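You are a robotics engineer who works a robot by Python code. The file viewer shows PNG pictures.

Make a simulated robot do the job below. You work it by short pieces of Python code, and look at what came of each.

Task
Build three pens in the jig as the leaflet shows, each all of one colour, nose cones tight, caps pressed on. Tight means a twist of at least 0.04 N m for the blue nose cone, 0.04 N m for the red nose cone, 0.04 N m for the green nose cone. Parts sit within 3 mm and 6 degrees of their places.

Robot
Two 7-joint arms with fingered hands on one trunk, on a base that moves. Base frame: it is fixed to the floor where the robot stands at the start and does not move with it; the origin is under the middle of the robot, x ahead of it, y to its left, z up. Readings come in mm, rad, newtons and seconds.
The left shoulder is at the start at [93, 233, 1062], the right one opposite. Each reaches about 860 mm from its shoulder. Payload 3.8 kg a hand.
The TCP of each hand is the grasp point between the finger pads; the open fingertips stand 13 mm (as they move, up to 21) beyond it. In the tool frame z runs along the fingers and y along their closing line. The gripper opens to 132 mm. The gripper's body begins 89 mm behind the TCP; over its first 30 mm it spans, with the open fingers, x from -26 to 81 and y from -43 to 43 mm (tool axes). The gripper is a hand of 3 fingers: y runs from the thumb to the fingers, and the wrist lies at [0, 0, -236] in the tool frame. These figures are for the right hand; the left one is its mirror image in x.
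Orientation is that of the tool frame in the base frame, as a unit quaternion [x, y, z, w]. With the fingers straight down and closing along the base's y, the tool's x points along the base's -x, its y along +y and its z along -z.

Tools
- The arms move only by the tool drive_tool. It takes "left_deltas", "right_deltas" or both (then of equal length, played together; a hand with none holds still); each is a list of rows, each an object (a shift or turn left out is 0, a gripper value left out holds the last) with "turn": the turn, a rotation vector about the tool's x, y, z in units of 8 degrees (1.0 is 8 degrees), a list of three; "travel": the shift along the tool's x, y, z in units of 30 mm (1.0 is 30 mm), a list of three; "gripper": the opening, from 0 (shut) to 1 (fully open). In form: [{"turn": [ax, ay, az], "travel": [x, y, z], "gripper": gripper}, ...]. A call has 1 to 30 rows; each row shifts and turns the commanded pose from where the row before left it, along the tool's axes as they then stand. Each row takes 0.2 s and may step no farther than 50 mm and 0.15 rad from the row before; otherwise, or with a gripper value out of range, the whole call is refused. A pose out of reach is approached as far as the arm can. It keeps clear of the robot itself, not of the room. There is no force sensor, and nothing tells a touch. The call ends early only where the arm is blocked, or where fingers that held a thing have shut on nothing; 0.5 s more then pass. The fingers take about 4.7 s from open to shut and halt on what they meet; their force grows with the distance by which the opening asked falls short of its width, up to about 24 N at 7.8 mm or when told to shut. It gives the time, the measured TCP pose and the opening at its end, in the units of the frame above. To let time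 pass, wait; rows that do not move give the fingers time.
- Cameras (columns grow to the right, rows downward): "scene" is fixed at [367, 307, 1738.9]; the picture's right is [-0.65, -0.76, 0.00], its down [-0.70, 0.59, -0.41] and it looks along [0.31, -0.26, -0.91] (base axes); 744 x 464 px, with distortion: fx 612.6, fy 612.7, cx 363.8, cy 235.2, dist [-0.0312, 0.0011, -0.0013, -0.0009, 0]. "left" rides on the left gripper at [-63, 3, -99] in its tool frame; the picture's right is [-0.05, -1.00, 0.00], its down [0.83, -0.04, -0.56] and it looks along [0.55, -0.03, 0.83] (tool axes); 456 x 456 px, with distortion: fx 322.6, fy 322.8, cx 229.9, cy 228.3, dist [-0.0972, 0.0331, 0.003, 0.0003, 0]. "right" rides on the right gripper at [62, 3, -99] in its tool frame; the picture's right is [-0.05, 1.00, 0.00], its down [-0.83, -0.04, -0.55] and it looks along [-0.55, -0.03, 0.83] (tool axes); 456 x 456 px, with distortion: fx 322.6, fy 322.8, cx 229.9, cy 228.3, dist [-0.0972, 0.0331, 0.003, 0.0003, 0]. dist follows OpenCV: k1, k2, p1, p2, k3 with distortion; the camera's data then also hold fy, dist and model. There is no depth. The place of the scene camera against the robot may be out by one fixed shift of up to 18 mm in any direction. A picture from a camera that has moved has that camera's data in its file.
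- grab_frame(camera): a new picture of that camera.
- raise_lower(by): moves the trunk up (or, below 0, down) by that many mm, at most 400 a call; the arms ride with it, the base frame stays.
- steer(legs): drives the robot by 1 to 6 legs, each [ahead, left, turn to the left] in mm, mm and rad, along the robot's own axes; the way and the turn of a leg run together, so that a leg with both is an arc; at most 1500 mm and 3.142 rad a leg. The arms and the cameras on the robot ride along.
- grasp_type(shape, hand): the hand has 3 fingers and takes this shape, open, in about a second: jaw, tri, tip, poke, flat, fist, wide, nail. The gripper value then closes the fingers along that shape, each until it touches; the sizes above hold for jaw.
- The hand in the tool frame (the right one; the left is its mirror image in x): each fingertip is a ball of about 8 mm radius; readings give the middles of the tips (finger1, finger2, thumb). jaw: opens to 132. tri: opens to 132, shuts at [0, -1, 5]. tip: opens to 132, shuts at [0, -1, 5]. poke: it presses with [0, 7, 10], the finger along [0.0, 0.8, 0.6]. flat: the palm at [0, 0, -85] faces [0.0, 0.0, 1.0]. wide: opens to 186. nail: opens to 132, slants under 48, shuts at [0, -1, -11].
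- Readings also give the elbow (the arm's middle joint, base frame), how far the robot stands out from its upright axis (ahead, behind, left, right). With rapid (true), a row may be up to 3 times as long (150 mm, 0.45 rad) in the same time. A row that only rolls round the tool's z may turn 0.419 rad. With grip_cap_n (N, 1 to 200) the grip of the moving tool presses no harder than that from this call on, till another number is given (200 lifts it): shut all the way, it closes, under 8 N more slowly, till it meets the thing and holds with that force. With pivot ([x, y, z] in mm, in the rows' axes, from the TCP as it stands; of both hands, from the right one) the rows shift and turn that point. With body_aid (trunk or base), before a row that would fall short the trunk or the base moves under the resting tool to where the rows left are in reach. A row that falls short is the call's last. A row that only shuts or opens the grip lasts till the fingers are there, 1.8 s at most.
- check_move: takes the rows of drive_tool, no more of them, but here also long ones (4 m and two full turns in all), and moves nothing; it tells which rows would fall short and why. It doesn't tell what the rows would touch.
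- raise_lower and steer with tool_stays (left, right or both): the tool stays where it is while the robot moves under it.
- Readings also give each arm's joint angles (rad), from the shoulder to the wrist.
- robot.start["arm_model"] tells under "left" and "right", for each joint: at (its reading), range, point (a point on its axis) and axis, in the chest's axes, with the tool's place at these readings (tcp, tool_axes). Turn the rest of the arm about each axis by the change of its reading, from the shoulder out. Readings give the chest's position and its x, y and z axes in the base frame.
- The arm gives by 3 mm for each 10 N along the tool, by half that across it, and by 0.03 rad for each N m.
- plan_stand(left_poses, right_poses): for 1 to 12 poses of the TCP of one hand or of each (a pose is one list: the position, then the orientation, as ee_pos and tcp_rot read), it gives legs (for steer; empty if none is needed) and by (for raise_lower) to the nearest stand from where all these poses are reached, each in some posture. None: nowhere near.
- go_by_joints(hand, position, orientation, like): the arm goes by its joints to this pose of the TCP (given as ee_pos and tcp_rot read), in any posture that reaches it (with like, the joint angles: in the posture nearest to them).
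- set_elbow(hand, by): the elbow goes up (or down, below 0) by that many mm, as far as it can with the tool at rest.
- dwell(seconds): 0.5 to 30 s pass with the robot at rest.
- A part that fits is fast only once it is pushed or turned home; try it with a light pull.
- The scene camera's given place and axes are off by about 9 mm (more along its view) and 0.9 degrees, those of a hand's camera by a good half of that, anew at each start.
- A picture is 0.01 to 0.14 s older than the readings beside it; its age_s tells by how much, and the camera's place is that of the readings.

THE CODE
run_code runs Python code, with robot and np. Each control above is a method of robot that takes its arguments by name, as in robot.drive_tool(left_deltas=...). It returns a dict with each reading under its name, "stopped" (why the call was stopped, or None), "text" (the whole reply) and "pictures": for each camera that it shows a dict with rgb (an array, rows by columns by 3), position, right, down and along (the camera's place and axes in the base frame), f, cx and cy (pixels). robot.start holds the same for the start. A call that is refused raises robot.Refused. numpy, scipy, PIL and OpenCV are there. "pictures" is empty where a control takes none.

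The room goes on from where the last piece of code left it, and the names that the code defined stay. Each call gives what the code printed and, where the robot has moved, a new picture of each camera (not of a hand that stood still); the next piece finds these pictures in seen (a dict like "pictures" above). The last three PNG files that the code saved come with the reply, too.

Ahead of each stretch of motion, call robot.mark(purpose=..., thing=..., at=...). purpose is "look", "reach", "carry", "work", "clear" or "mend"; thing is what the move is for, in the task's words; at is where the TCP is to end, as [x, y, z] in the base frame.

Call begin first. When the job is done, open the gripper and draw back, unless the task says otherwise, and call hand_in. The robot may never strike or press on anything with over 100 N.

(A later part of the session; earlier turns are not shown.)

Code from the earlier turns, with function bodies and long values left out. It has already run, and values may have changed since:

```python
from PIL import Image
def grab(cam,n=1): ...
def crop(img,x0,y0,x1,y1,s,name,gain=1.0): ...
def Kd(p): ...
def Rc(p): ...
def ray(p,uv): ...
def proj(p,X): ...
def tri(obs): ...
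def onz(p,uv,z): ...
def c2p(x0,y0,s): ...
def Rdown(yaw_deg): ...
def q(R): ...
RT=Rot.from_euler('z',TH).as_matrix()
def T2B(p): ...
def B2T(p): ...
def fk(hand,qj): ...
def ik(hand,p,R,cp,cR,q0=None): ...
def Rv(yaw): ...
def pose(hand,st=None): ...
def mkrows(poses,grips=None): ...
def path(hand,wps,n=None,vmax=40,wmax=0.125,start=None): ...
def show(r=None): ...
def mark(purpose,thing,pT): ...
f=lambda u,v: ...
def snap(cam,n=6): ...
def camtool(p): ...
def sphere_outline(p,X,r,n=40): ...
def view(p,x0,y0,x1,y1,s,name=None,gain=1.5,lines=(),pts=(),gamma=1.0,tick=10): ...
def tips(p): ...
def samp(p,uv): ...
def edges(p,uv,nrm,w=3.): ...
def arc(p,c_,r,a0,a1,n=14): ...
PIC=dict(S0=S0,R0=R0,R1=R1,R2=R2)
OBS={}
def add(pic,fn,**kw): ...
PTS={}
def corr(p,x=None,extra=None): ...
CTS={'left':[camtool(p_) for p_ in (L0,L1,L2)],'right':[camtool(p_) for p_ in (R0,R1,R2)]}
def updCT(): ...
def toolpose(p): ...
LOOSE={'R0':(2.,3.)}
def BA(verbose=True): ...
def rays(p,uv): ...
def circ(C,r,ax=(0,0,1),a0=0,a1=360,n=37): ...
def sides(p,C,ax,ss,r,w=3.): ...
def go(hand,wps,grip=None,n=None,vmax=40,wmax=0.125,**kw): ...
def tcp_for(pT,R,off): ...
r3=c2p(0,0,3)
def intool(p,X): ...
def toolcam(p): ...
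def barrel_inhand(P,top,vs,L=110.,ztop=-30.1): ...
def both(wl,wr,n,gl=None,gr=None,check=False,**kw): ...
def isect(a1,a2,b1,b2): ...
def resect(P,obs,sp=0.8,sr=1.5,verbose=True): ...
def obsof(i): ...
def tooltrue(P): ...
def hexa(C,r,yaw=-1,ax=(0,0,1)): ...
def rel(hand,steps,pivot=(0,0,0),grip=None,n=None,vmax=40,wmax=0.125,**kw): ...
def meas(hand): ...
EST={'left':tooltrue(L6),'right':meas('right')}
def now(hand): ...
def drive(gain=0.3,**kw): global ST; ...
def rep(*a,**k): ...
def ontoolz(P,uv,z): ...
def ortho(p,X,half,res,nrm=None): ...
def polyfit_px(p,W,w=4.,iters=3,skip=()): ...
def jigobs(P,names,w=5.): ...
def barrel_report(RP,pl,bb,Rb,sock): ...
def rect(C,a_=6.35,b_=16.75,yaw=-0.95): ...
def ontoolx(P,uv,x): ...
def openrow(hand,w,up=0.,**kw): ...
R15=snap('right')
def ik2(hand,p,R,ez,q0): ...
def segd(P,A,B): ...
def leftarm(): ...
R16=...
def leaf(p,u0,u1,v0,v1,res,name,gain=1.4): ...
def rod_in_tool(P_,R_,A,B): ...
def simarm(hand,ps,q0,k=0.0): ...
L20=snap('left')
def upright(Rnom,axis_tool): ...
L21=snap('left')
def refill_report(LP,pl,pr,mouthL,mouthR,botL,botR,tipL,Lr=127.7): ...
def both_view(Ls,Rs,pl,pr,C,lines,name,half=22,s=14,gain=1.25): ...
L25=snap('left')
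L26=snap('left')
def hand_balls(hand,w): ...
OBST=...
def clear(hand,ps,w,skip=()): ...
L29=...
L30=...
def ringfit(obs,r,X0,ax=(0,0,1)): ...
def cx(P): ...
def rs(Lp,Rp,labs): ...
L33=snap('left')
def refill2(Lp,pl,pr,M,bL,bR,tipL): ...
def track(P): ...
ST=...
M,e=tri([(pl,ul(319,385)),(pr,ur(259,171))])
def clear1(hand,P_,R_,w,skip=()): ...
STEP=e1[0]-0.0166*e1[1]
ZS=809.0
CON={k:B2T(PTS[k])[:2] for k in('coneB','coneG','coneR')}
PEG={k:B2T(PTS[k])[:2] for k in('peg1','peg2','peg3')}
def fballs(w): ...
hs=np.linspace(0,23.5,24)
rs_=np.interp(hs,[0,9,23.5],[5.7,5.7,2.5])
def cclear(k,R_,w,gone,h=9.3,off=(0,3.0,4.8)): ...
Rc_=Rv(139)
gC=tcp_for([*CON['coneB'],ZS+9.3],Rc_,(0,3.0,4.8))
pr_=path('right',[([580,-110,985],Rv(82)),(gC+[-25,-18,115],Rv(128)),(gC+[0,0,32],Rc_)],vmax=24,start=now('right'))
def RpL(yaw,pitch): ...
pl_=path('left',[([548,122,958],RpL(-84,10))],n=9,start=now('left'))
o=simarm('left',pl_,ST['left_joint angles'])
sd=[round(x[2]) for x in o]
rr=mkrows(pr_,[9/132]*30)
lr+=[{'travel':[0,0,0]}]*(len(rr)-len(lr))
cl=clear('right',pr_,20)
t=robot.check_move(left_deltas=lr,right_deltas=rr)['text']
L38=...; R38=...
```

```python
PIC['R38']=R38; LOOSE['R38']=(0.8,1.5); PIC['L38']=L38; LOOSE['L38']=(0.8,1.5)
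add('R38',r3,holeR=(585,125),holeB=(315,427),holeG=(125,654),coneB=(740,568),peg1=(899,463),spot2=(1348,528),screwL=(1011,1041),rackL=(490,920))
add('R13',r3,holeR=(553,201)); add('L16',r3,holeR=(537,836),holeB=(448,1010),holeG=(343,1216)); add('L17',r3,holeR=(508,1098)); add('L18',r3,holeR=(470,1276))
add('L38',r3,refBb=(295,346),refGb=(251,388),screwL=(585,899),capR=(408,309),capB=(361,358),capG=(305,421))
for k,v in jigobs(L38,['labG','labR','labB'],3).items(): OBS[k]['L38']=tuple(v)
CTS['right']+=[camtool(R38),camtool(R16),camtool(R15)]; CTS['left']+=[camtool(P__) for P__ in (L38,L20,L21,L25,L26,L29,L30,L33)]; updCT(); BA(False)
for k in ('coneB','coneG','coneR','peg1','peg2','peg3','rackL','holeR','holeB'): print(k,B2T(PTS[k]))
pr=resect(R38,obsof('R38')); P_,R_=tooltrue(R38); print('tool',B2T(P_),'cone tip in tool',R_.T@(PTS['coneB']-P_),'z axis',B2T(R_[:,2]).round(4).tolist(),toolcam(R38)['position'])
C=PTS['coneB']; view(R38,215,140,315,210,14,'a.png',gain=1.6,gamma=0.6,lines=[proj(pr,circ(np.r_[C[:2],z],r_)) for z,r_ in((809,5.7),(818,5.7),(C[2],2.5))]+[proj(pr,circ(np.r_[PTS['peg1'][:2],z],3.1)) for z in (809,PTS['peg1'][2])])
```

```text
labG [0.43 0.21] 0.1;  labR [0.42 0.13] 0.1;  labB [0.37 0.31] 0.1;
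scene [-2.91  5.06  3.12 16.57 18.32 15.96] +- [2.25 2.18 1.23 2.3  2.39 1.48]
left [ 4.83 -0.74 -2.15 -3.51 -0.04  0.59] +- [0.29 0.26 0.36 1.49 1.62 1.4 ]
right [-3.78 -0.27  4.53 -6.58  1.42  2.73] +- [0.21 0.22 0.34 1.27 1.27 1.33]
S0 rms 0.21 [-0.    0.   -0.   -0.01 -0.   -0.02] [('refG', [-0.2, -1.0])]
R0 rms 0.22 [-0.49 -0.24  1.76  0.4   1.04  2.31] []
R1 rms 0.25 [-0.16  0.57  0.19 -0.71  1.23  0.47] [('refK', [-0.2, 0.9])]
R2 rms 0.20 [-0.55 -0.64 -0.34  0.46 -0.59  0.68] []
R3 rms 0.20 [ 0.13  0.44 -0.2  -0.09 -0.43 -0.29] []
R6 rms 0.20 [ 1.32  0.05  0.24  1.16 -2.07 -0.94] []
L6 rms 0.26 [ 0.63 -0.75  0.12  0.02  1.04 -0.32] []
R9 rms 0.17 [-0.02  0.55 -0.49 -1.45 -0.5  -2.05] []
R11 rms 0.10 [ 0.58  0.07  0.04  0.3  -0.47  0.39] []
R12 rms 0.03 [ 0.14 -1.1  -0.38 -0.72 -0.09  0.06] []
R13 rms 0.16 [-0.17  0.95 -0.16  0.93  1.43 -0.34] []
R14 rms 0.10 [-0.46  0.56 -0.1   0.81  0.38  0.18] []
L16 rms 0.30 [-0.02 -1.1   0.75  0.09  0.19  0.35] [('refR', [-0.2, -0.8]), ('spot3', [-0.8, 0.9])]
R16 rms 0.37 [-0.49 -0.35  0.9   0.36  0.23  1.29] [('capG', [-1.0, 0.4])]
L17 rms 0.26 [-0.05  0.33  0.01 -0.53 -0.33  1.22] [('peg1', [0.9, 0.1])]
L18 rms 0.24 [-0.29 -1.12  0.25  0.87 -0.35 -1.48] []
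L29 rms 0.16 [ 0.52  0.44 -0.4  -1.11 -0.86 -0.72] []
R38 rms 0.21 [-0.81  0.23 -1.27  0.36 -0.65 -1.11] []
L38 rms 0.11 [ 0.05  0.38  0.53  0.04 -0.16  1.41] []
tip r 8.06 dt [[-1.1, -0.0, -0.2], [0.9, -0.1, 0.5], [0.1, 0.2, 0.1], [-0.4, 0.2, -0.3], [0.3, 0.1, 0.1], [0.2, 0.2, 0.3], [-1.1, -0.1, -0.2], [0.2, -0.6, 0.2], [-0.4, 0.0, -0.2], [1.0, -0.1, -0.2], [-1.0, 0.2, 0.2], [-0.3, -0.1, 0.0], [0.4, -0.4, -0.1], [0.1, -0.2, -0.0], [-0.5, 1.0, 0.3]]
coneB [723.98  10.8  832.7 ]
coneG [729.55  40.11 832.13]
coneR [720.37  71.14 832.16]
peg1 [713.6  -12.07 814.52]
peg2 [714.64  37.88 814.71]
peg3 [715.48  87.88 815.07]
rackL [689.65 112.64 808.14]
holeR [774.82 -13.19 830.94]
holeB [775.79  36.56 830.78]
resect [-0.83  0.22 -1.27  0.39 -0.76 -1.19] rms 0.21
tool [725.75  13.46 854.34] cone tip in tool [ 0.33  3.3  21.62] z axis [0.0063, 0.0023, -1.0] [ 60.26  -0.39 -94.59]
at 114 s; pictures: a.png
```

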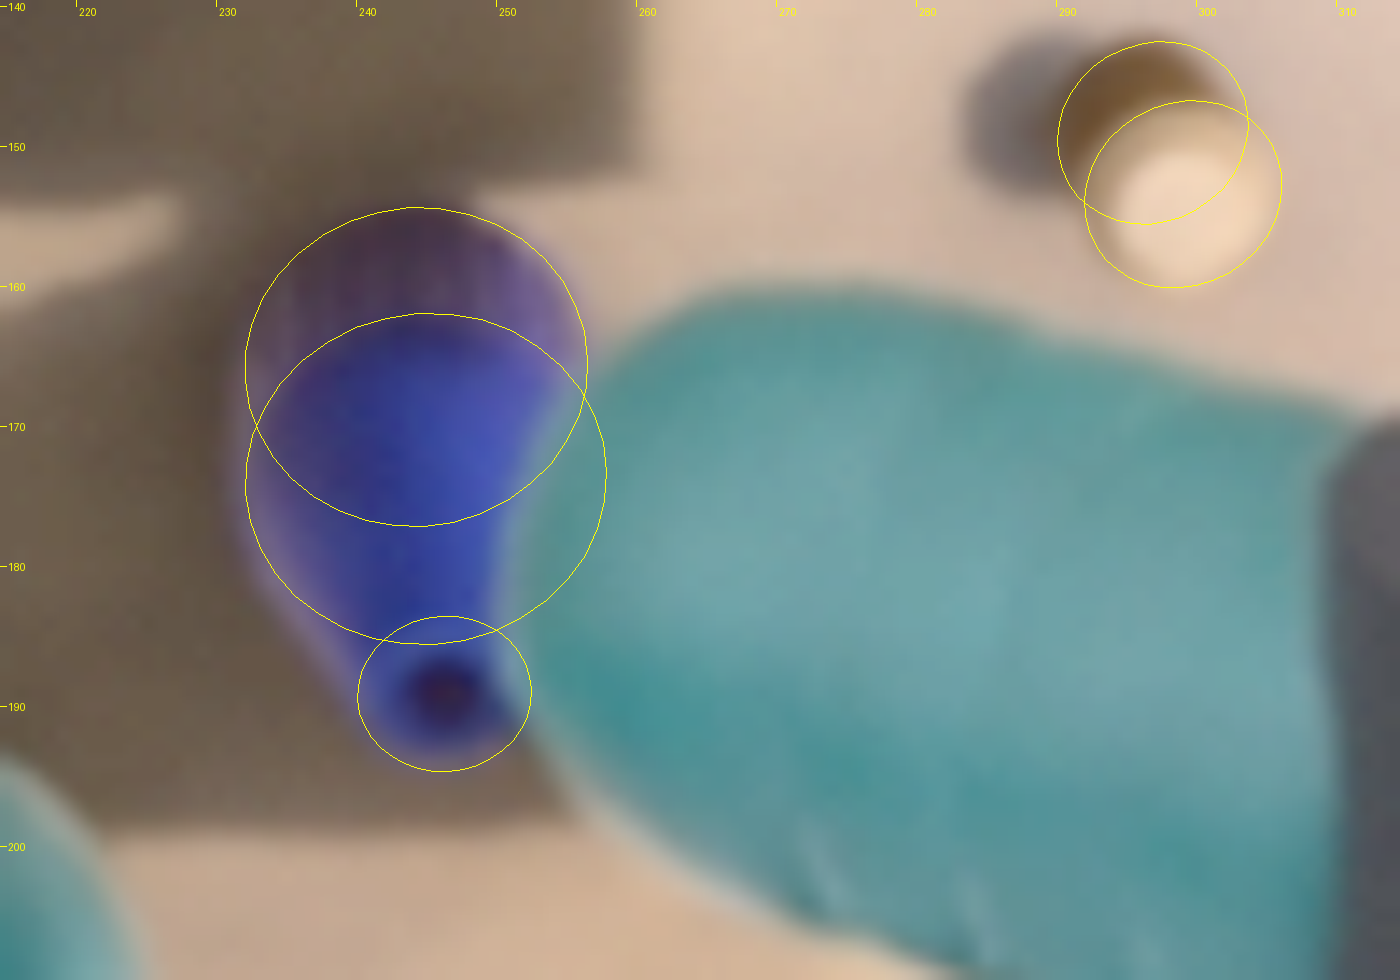

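```python
EST['right']=(P_,R_); EST['left']=tooltrue({**L38,'extra':resect(L38,obsof('L38'),verbose=False)['extra']})
ZS=808.3; CON={k:B2T(PTS[k])[:2] for k in('coneB','coneG','coneR')}
gC=tcp_for([*CON['coneB'],ZS+8.9],Rc_,(0,3.0,4.8))
mark('reach','blue nose cone',gC)
go('right',[(gC,Rc_)],vmax=8)
R39=snap('right')
view(R39,0,0,456,456,3,'a.png',gain=1.5,gamma=0.65,pts=proj(corr(R39),np.array(list(PTS.values()))),tick=20)
```

```text
NOTE ["right joints allow a turn about the tool's z of: [5.76, 0.0]"]
t=115.9 right cmd [725.95  13.07 822.  ] meas-cmd [ 0.92 -0.96  0.82] rot(mrad) [-2.91  3.94 -2.09] w=8.1 tips [[12.0, 12.6, 4.8], [-12.1, 12.6, 4.7], [0.1, -13.5, 3.2]] stopped=None
at 116 s; pictures: scene, right, a.png
```

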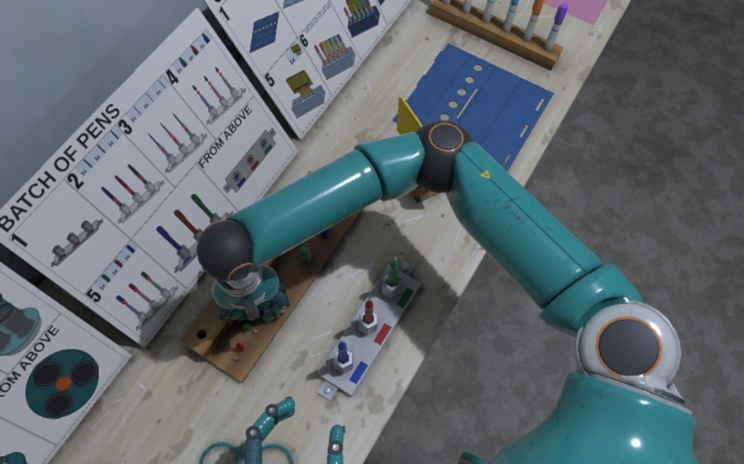

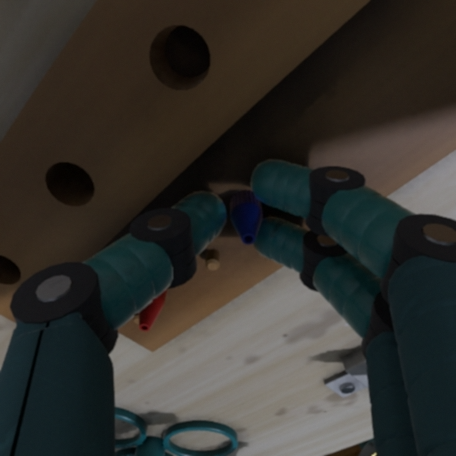

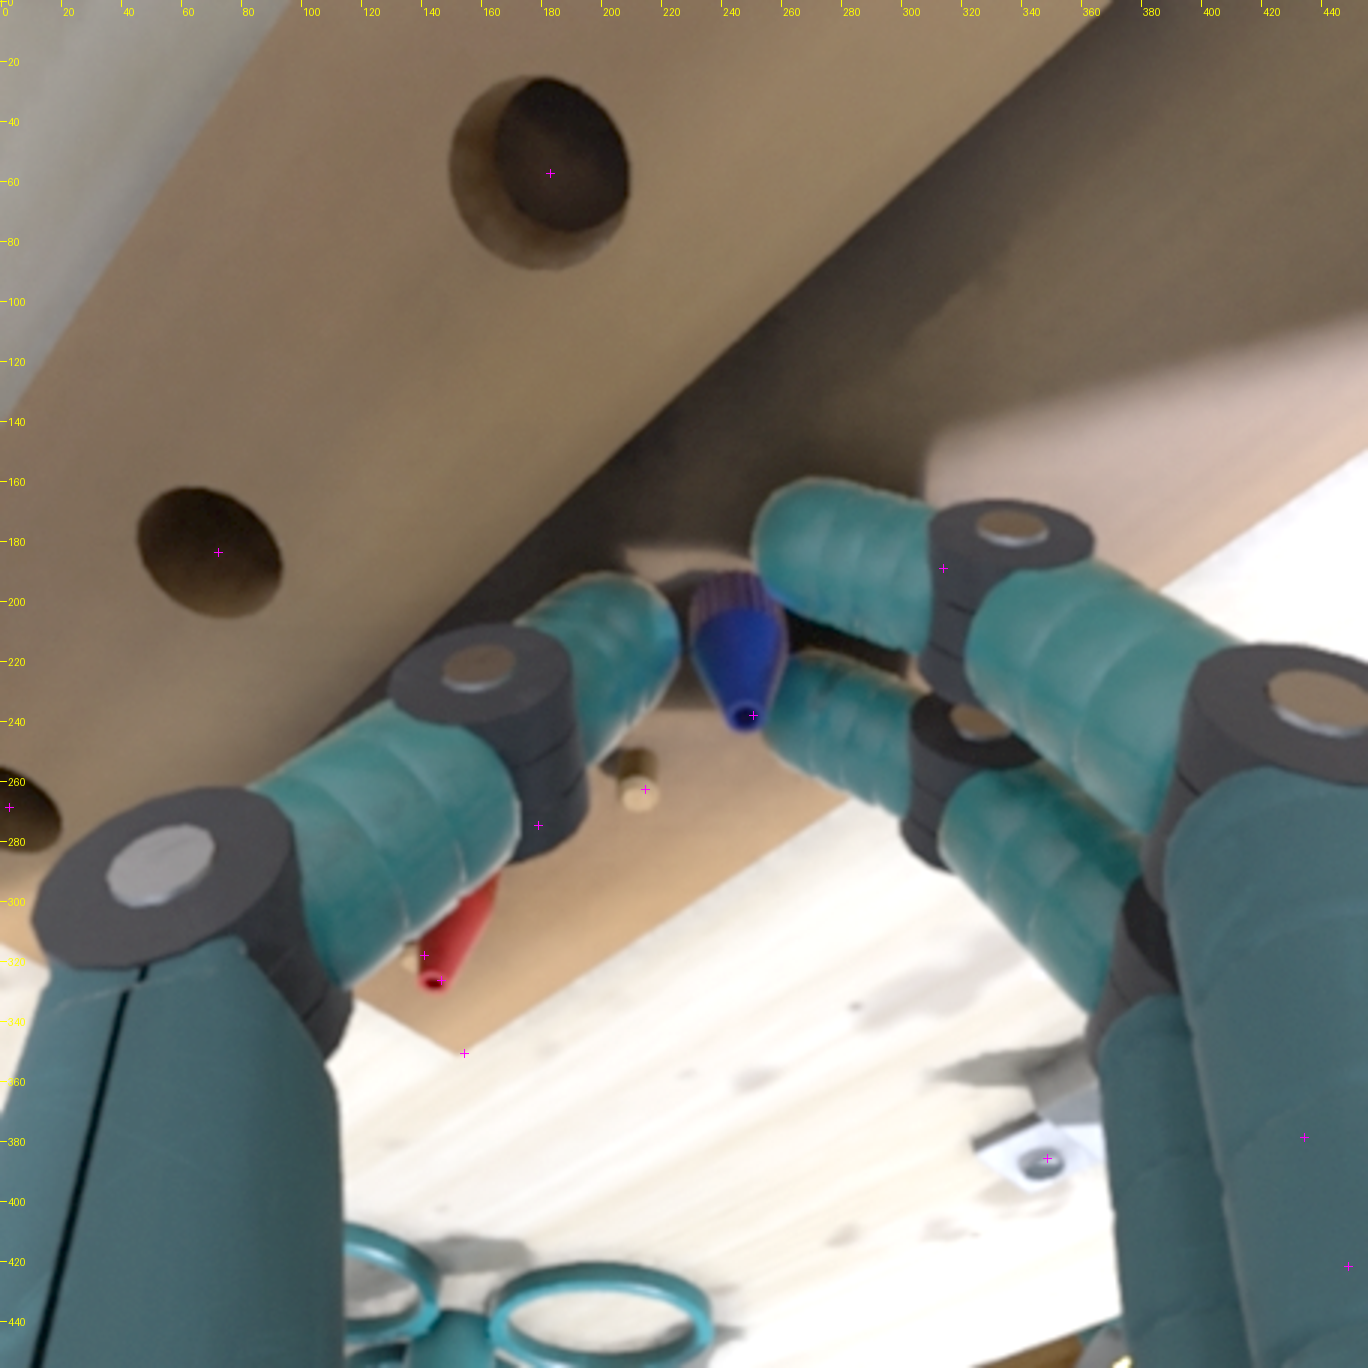

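```python
PIC['R39']=R39; LOOSE['R39']=(0.8,1.5)
add('R39',r3,holeR=(540,172),holeB=(210,552),coneB=(746,715),coneR=(433,982),peg2=(639,795),screwL=(1041,1163),rackL=(460,1054))
pr=resect(R39,obsof('R39')); P_,R_=tooltrue(R39); print('tool',B2T(P_),'cone tip in tool',R_.T@(PTS['coneB']-P_)); EST['right']=(P_,R_)
drive(right_deltas=[{'gripper':0},{'gripper':0}],grip_cap_n=8,gain=0)
R40=snap('right')
c0=B2T(EST['right'][0])
mark('carry','blue nose cone',[574,12.6,960])
go('right',[(c0+[0,0,34],None)],vmax=8)
R41=snap('right')
ims=[view(P__,205,160,295,260,8,gain=1.6,gamma=0.6) for P__ in (R40,R41)]
def side(ims,name):
    im=Image.new('RGB',(sum(i.width for i in ims),max(i.height for i in ims))); x=0
    for i in ims: im.paste(i,(x,0)); x+=i.width
    im.save(name)
side(ims,'a.png')
```

```text
resect [-0.63 -0.63 -0.18 -0.07 -2.25  2.03] rms 0.52
tool [726.56  11.77 822.83] cone tip in tool [-1.31  2.47 -9.86]
NOTE ["right joints allow a turn about the tool's z of: [5.76, 0.0]"]
t=117.0 right cmd [726.56  11.77 822.83] meas-cmd [0.24 0.48 0.29] rot(mrad) [ 2.2   1.37 -1.96] w=0.0 tips [[11.8, 3.8, 3.9], [-12.0, 9.2, 4.9], [-0.6, -7.0, 4.2]] stopped=None
NOTE ["right joints allow a turn about the tool's z of: [5.76, 0.0]"]
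t=118.7 right cmd [726.56  11.77 856.83] meas-cmd [1.02 1.32 0.33] rot(mrad) [ 2.69  0.68 -1.37] w=0.0 tips [[11.8, 3.8, 3.9], [-12.0, 9.2, 4.9], [-0.4, -5.9, 3.7]] stopped=None
at 119 s; pictures: scene, right, a.png
```

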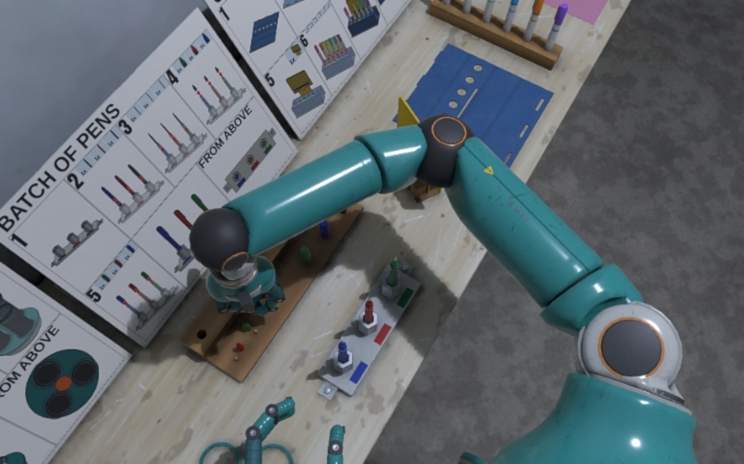

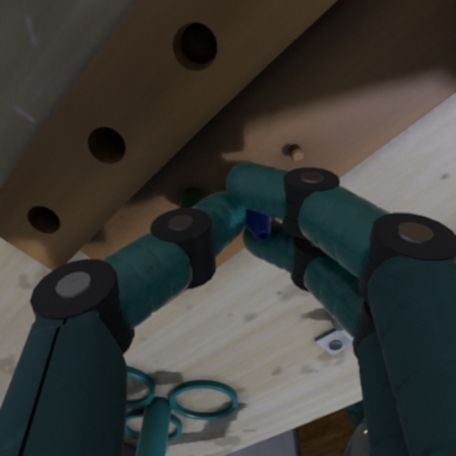

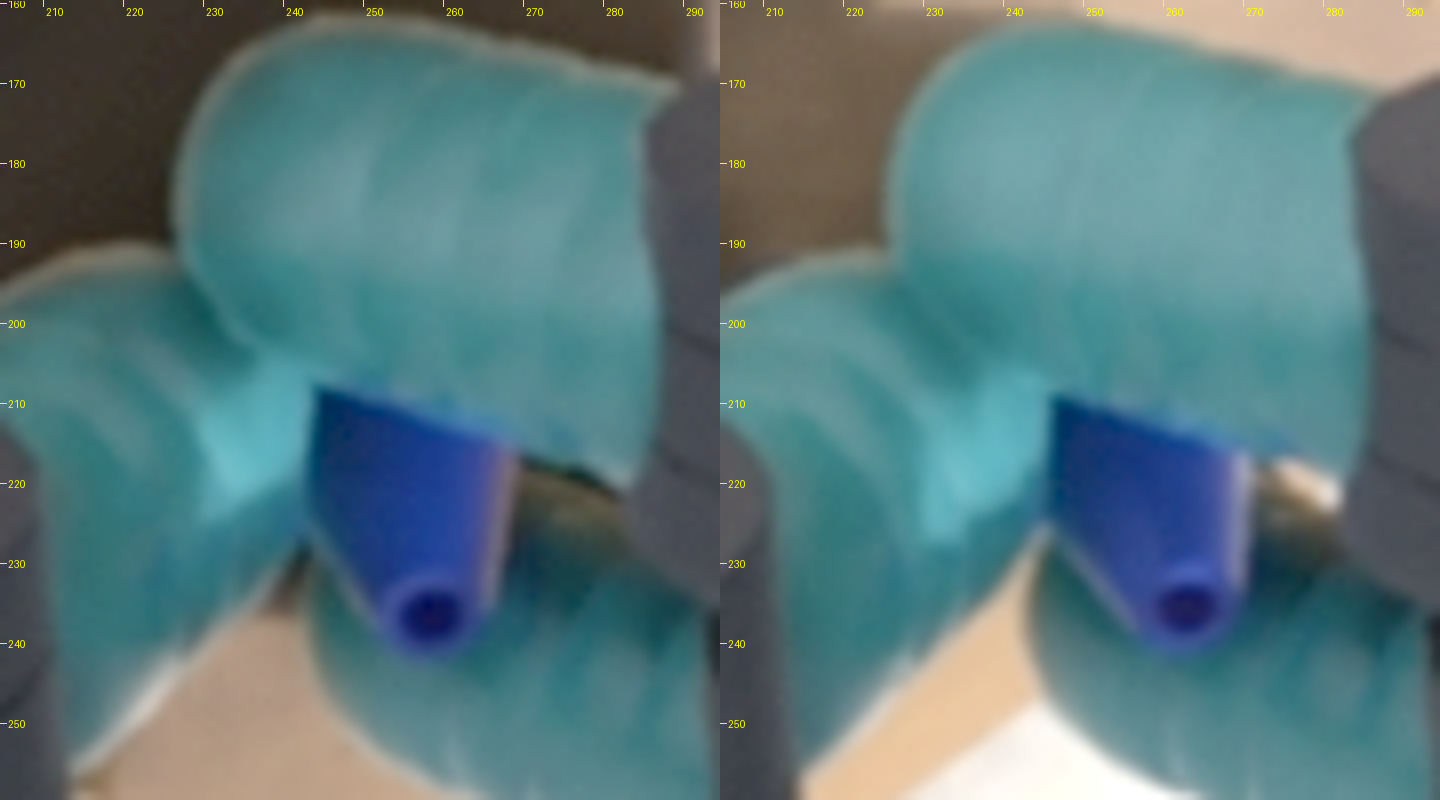

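```python
ST=robot.dwell(seconds=1.0); print(ST['clock'],ST['right_gripper_width'],ST['right_fingertips'])
R42=snap('right')
side([view(P__,205,160,295,260,8,gain=1.6,gamma=0.6) for P__ in (R41,R42)],'a.png')
S42=snap('scene'); view(S42,200,260,300,350,8,'b.png',gain=1.4,gamma=0.8)
```

```text
119.7 0.0 [[11.8, 3.8, 3.9], [-12.0, 9.2, 4.9], [-0.4, -5.9, 3.7]]
at 120 s; pictures: scene, a.png, b.png
```

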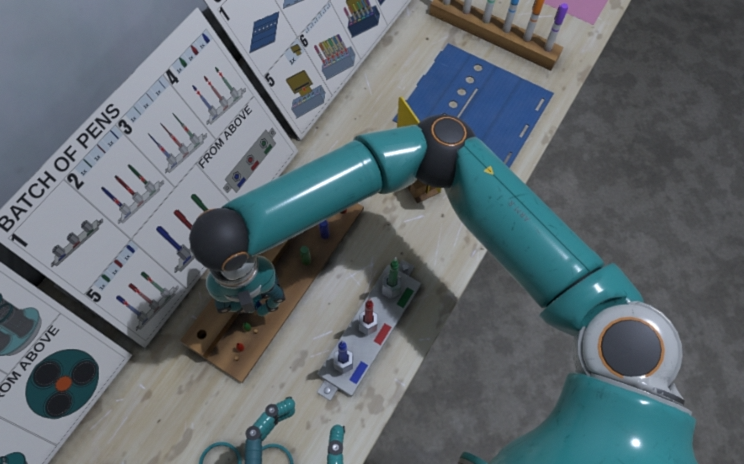

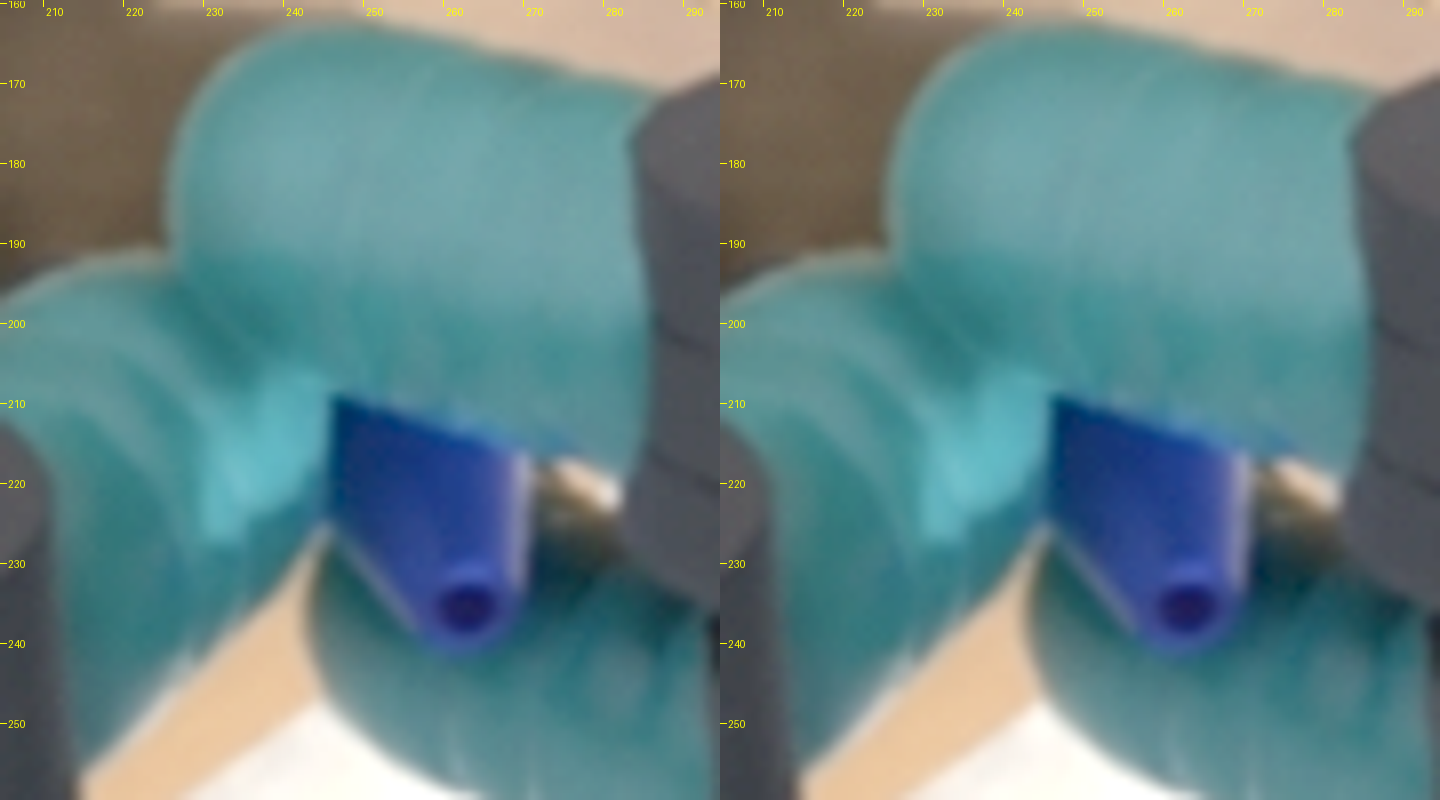

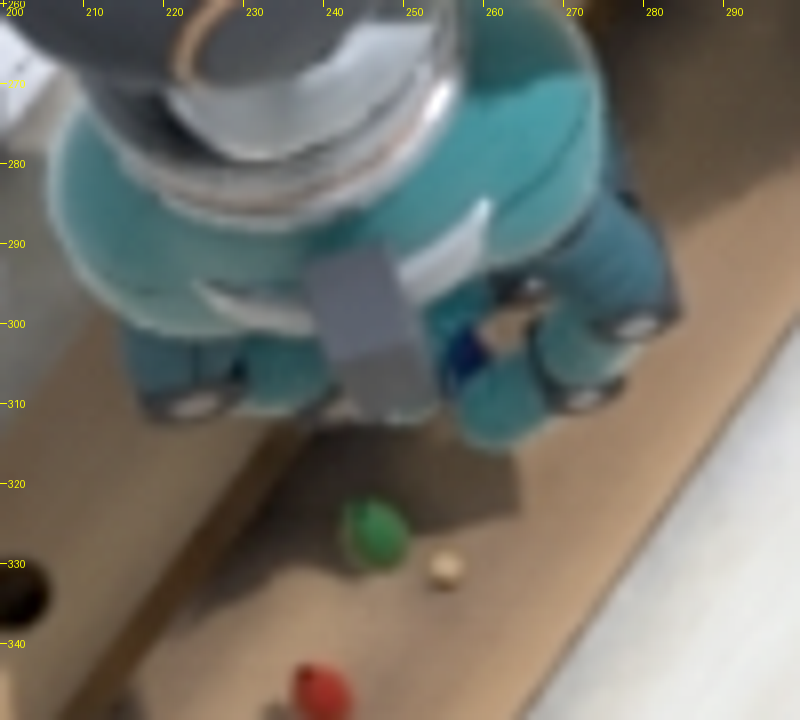

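```python
def cone_inhand(P,tipuv,z,ax=(0,0,1),name=None):
    pc=toolcam(P); T_=onz(pc,tipuv,z); ax=np.array(ax,float); ss=np.array([1,2.5,4,5.5,7,8.5,10,11.5])
    for it in range(2):
        ss,lo,hi,G,lat,E=sides(pc,T_,ax,ss,2.45+0.262*ss,2.)
        mid=(lo+hi)/2; sl=np.median(mid[2:]/ss[2:])
        if it==0: ax=ax+sl*lat; ax/=np.linalg.norm(ax)
    print('tip',T_,'axis',ax.round(3).tolist(),'\n dia',hi-lo,'mid',mid)
    im=view(P,205,160,295,260,8,gain=1.6,gamma=0.6,pts=E,lines=[proj(pc,circ(T_+ax*s_,r_,ax)) for s_,r_ in((0,2.4),(14.5,6),(24,6))])
    return T_,ax,im
A_=cone_inhand(R39,r3(746,715),-9.9); B_=cone_inhand(R42,c2p(205,160,8)(466,606),-9.9); side([A_[2],B_[2]],'a.png')
```

```text
tip [-1.12  2.5  -9.9 ] axis [-0.001, -0.015, 1.0] 
 dia [ 5.55  5.97  6.78  8.37  9.12  9.91 10.66 11.27] mid [-0.23 -0.28 -0.33  0.03  0.02 -0.05 -0.03 -0.05]
tip [-0.32  7.18 -9.9 ] axis [-0.003, -0.024, 1.0] 
 dia [ 5.68  6.34  7.12  7.27  8.48 10.01  9.83 11.23] mid [0.26 0.39 0.46 0.22 0.51 0.07 0.21 0.28]
at 120 s; pictures: a.png
```

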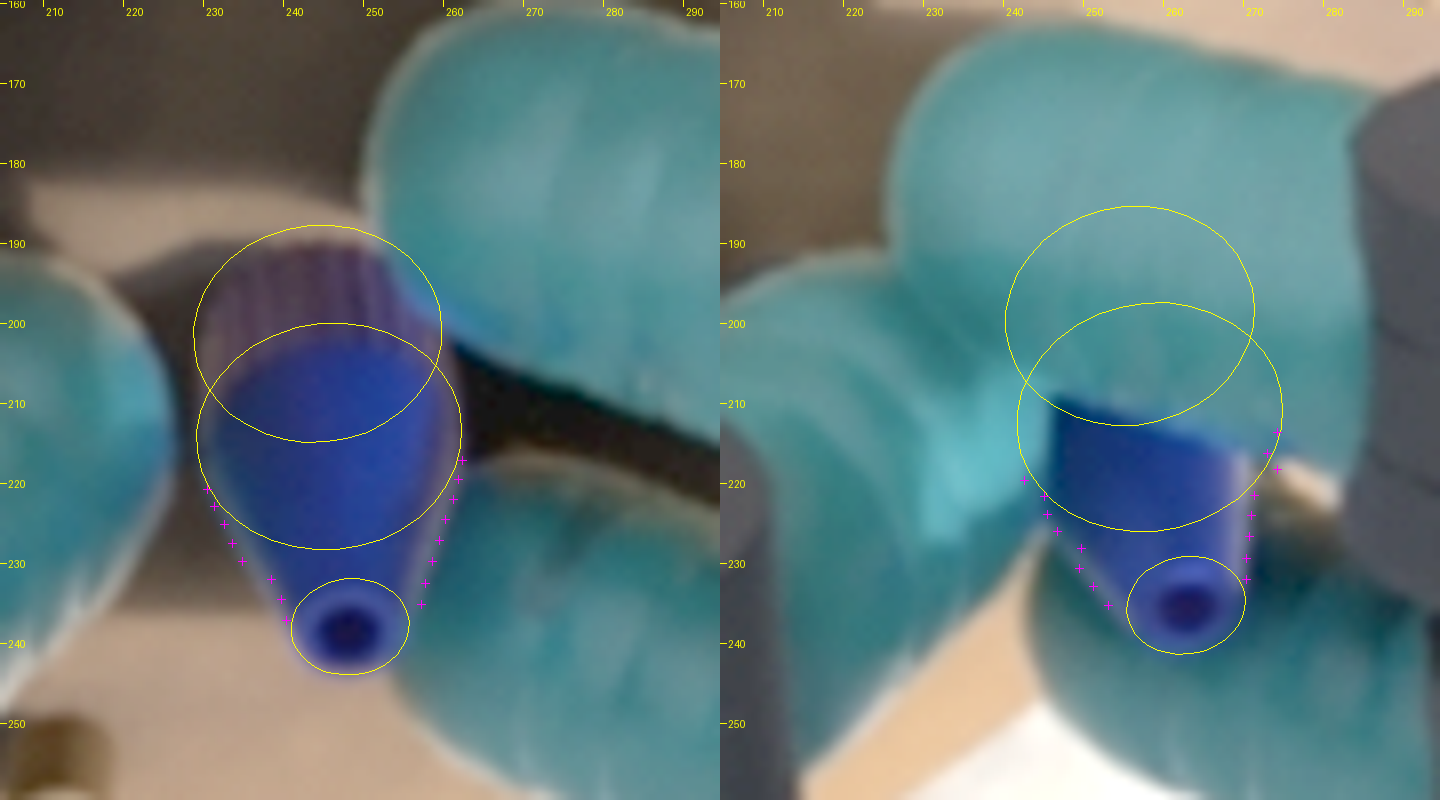

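```python
cb=np.array([-0.4,6.6,14.0]); MB=M.copy()
g_=tcp_for([571.8,10.3,948],Rc_,cb); c0=B2T(EST['right'][0])
mark('carry','blue nose cone',g_)
go('right',[(c0+[-35,0,62],None),(g_+[45,0,6],None),(g_,Rc_)],vmax=20)
R43=snap('right'); L43=snap('left')
view(R43,0,0,456,456,3,'a.png',gain=1.3,gamma=0.75,pts=proj(corr(R43),np.array(list(PTS.values()))),tick=20)
pl=resect(L43,{**jigobs(L43,['labG','labR','labB'],3)})
view(L43,160,70,260,200,10,'b.png',gain=1.3,gamma=0.75,lines=[proj(pl,np.array([MB+[0,0,z] for z in range(-60,60,5)]))])
```

```text
NOTE ["right joints allow a turn about the tool's z of: [5.76, -0.524]"]
t=123.2 right cmd [576.43  15.02 962.  ] meas-cmd [-0.62 -0.02 -0.58] rot(mrad) [-1.91  3.25 -1.23] w=0.0 tips [[11.8, 3.8, 3.9], [-12.0, 9.2, 4.9], [-0.4, -5.9, 3.7]] stopped=None
  labG [0.35 0.27] 0.1;  labR [0.33 0.25] 0.11;  labB [0.31 0.39] 0.09;
resect [ 0.28 -0.12  0.11 -0.12 -0.24  0.39] rms 0.04
at 123 s; pictures: scene, right, a.png, b.png
```

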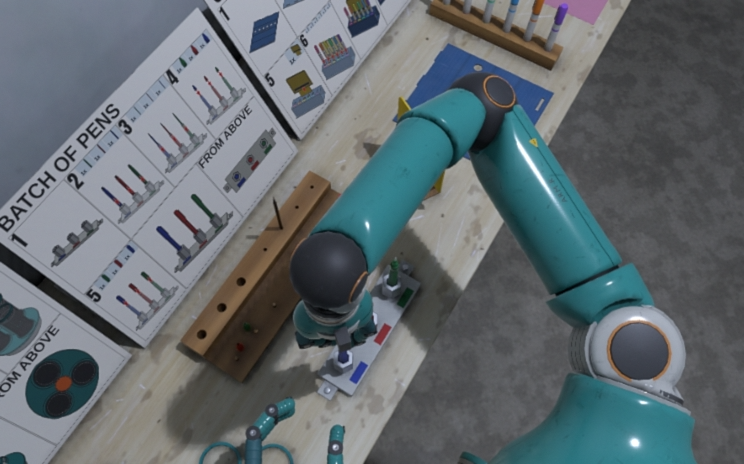

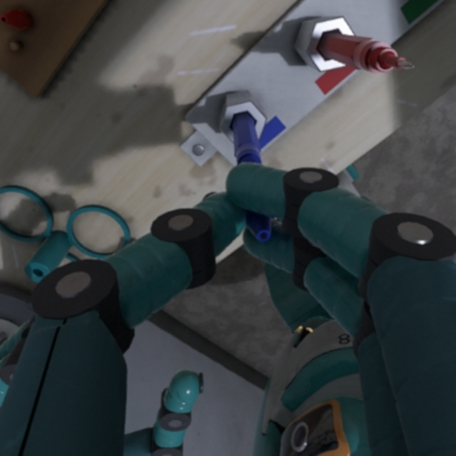

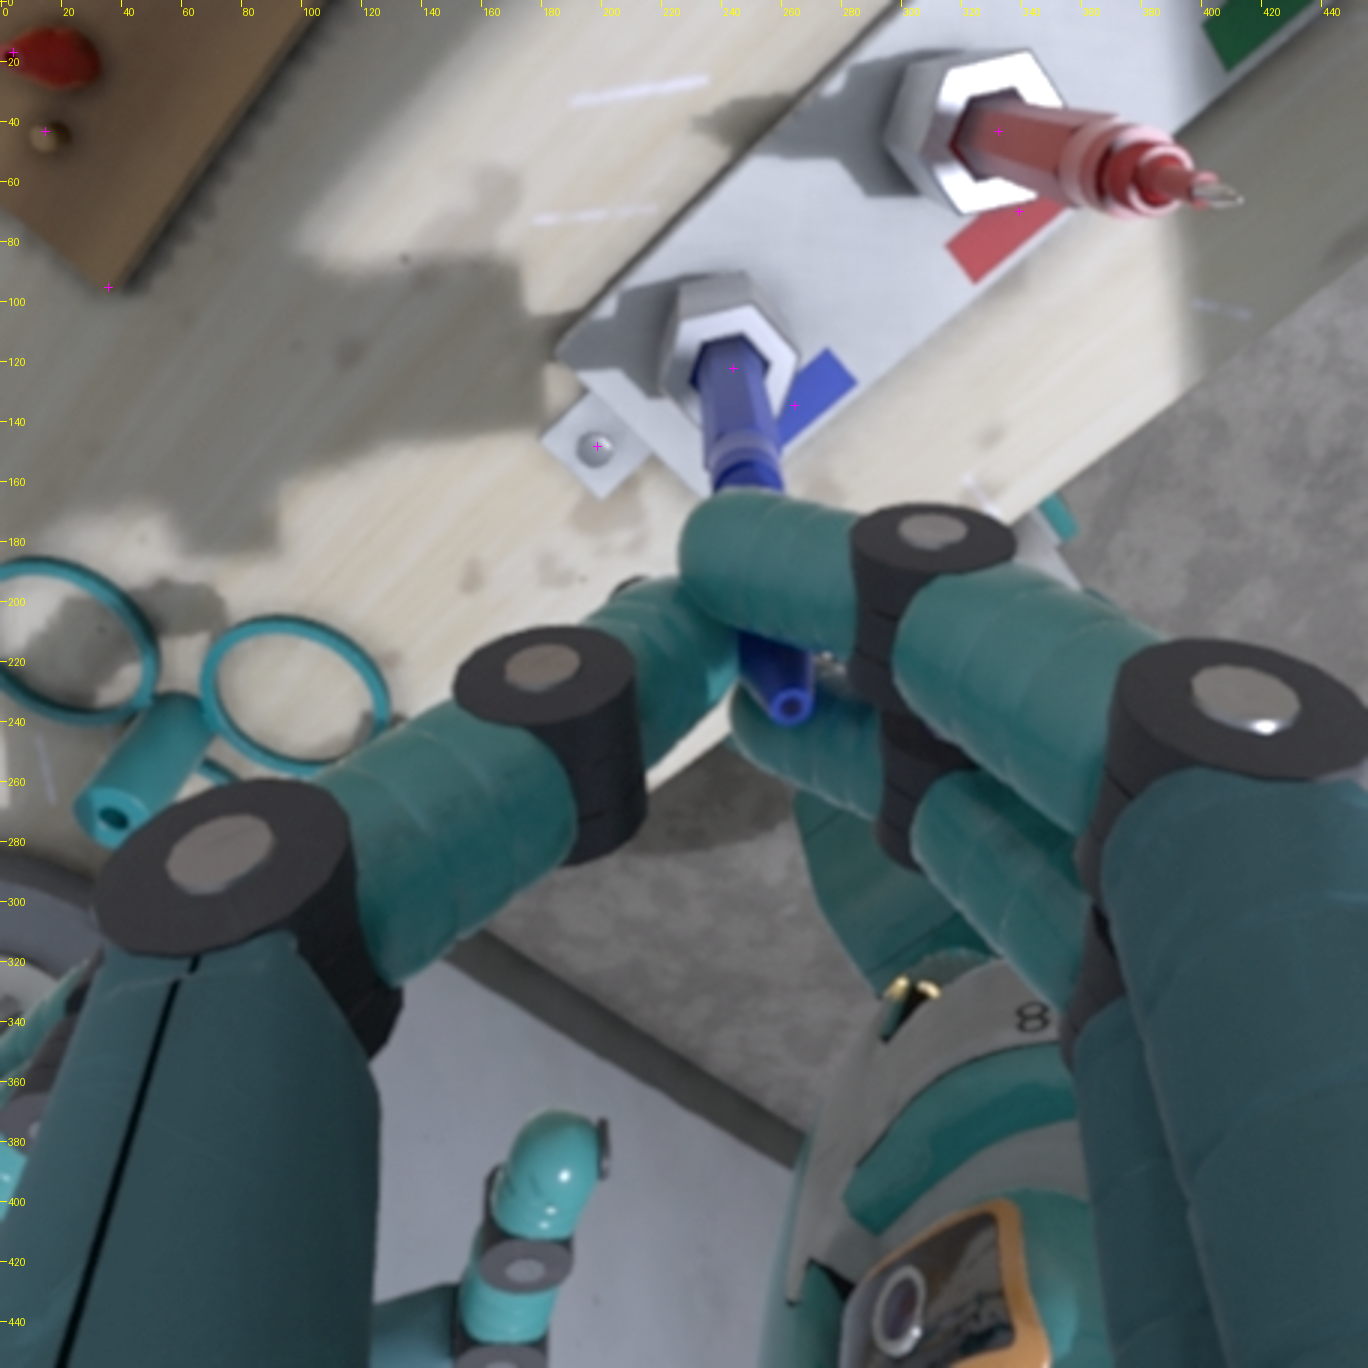

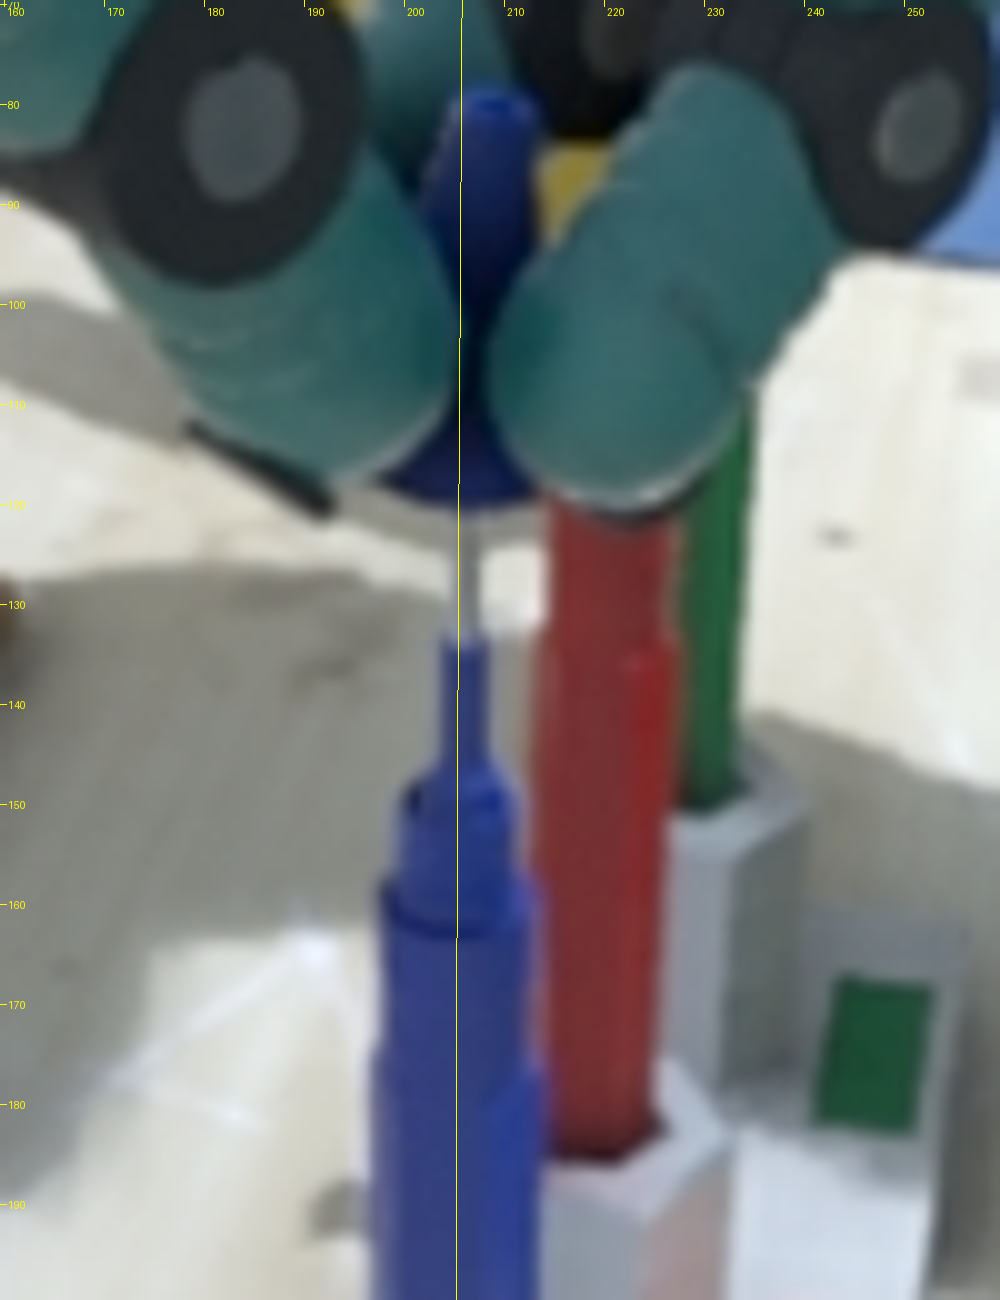

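```python
pr=resect(R43,dict(screwL=r3(595,450),rackL=r3(112,296),peg3=r3(45,137),sockR=r3(*isect((944,64),(1048,205),(1031,50),(962,214)))))
pr=resect(R43,dict(screwL=r3(595,450),rackL=r3(112,296),peg3=r3(45,137),**jigobs(R43,['sockR','sockB'],2)))
vL=c2p(160,70,10)
T_,e=tri([(pl,vL(496,101)),(pr,r3(790,706))]); P_,R_=tooltrue(R43); print('cone tip',B2T(T_),e,R_.T@(T_-P_),'tool',B2T(P_),B2T(R_[:,2]).round(4).tolist())
Bc,e=ringfit([(pl,vL(470,508))],6,T_-[0,0,23.7]) if False else (None,None)
for p_,ss,r_ in ((pl,[-3,-5,-12,-15,-18,-30,-40,-50],[4.25,4.25,5.7,5.7,5.7,6.8,6.8,6.8]),(pr,[-10,-12,-15,-18,-30,-40,-50],[5.7,5.7,5.7,5.7,6.6,6.6,6.6])):
    ss,lo,hi,G,lat,E2=sides(p_,MB,[0,0,1],ss,np.array(r_),2.); print('barrel',B2T(lat),hi-lo,(hi+lo)/2)
T2,ax2,im=cone_inhand(R43,r3(790,706),(R_.T@(T_-P_))[2])
axw=R_@ax2
ls=[circ(T_+axw*s_,r_,axw) for s_,r_ in((0,2.4),(23.7,6))]+[circ(MB,4.25),circ(MB-[0,0,8.5],5.7)]
side([view(L43,185,70,230,170,10,gain=1.5,gamma=0.7,lines=[proj(pl,l) for l in ls]),view(R43,215,90,285,250,6,gain=1.3,gamma=0.7,lines=[proj(pr,l) for l in ls+[hexa(PTS['sockB'],15.65)]]),im],'a.png')
```

```text
resect [ 0.21 -0.65  0.15 -0.57 -1.24 -3.07] rms 0.63
  sockR [0.47 0.35] 0.55;  sockB [-1.28  0.58] 0.2;
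resect [ 0.38 -0.94 -0.05  0.35 -1.31 -1.45] rms 0.69
cone tip [570.29  10.07 969.87] [0.45, 0.45] [-1.95  7.79 -7.93] tool [576.85  14.64 961.91] [-0.0024, -0.0031, -1.0]
barrel [0.99 0.17 0.  ] [ 9.35  8.07 12.12 12.27 12.35 13.59 13.59 13.27] [-0.49  0.14 -0.29 -0.44 -0.48 -0.15  0.31  0.16]
barrel [-0.57 -0.83  0.  ] [11.88 11.74 11.4  11.45 14.48 13.95 13.65] [-0.5  -0.48 -0.41 -0.49 -0.   -0.25 -0.38]
tip [-1.6   7.42 -7.93] axis [-0.003, -0.023, 1.0] 
 dia [ 5.75  6.54  7.19  7.22  8.14 10.03  9.97 10.  ] mid [0.26 0.33 0.44 0.2  0.31 0.11 0.18 0.05]
at 123 s; pictures: a.png
```

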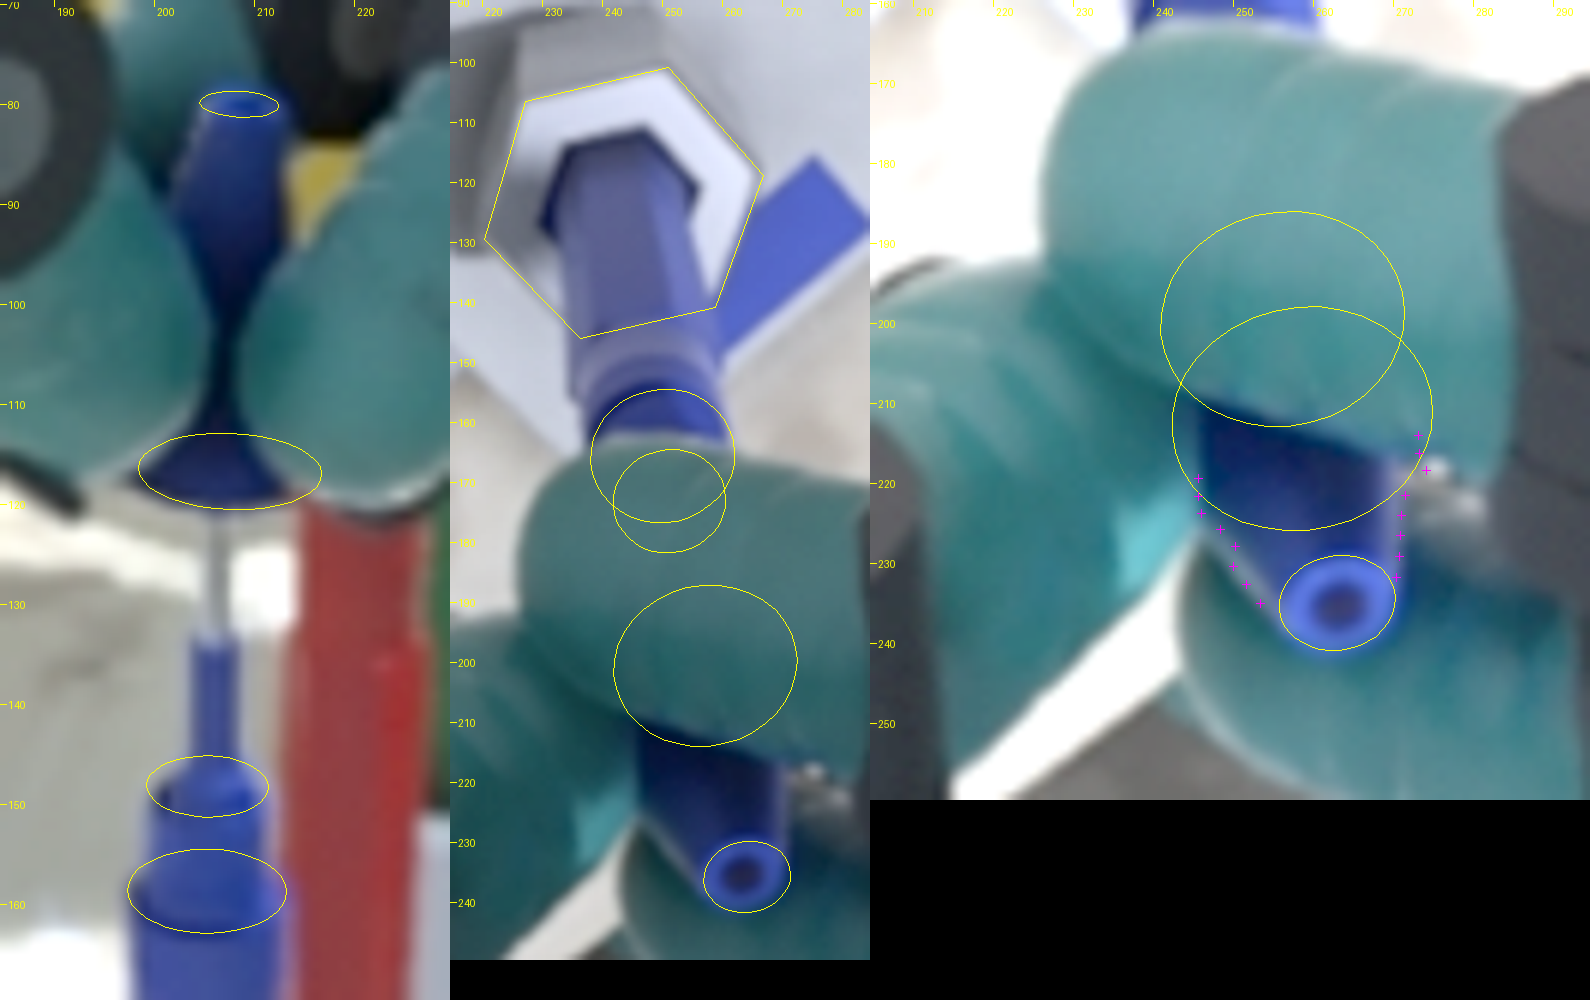

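```python
import inspect
print(ST['right_ee_pos'],ST['right_gripper_width'],ST['right_fingertips'],ST["right joints allow a turn about the tool's z of"],ST['right_joint angles'])
print(B2T(EST['right'][0]))
print(OBST)
side([view(R43,130,110,330,310,4,gain=1.3,gamma=0.8),view(L43,130,110,330,310,4,gain=1.3,gamma=0.8)],'a.png')
side([view(R43,0,0,456,456,2,gain=1.3,gamma=0.8,tick=50),view(L43,0,0,456,456,2,gain=1.3,gamma=0.8,tick=50)],'b.png')
```

```text
[543.1, 189.5, 960.8] 0.0 [[11.8, 3.8, 3.9], [-12.0, 9.2, 4.9], [-0.4, -5.9, 3.7]] [5.76, -0.524] [2.091, 1.077, -1.021, 2.11, 1.92, -1.778, -2.428]
[576.25  15.01 961.82]
{'K': (772.1, -123.2, 938, 2.6), 'penR': (570.6, -60, 943, 6), 'penG': (569.6, -129.9, 943, 6), 'penB': (572, 10.3, 943, 6), 'capR': (710, -211.7, 856, 9), 'capB': (711, -156.8, 856, 9), 'capG': (712, -102, 856, 9), 'hub': (606, 225, 851, 16), 'coneB': (723.95, 10.9, 826, 5.7), 'coneG': (729.5, 40.2, 826, 5.7), 'coneR': (720.4, 71.2, 826, 5.7), 'peg1': (713.7, -12.1, 815, 3.1), 'peg2': (714.6, 38, 815, 3.1), 'peg3': (715.5, 88, 815, 3.1)}
at 123 s; pictures: a.png, b.png
```

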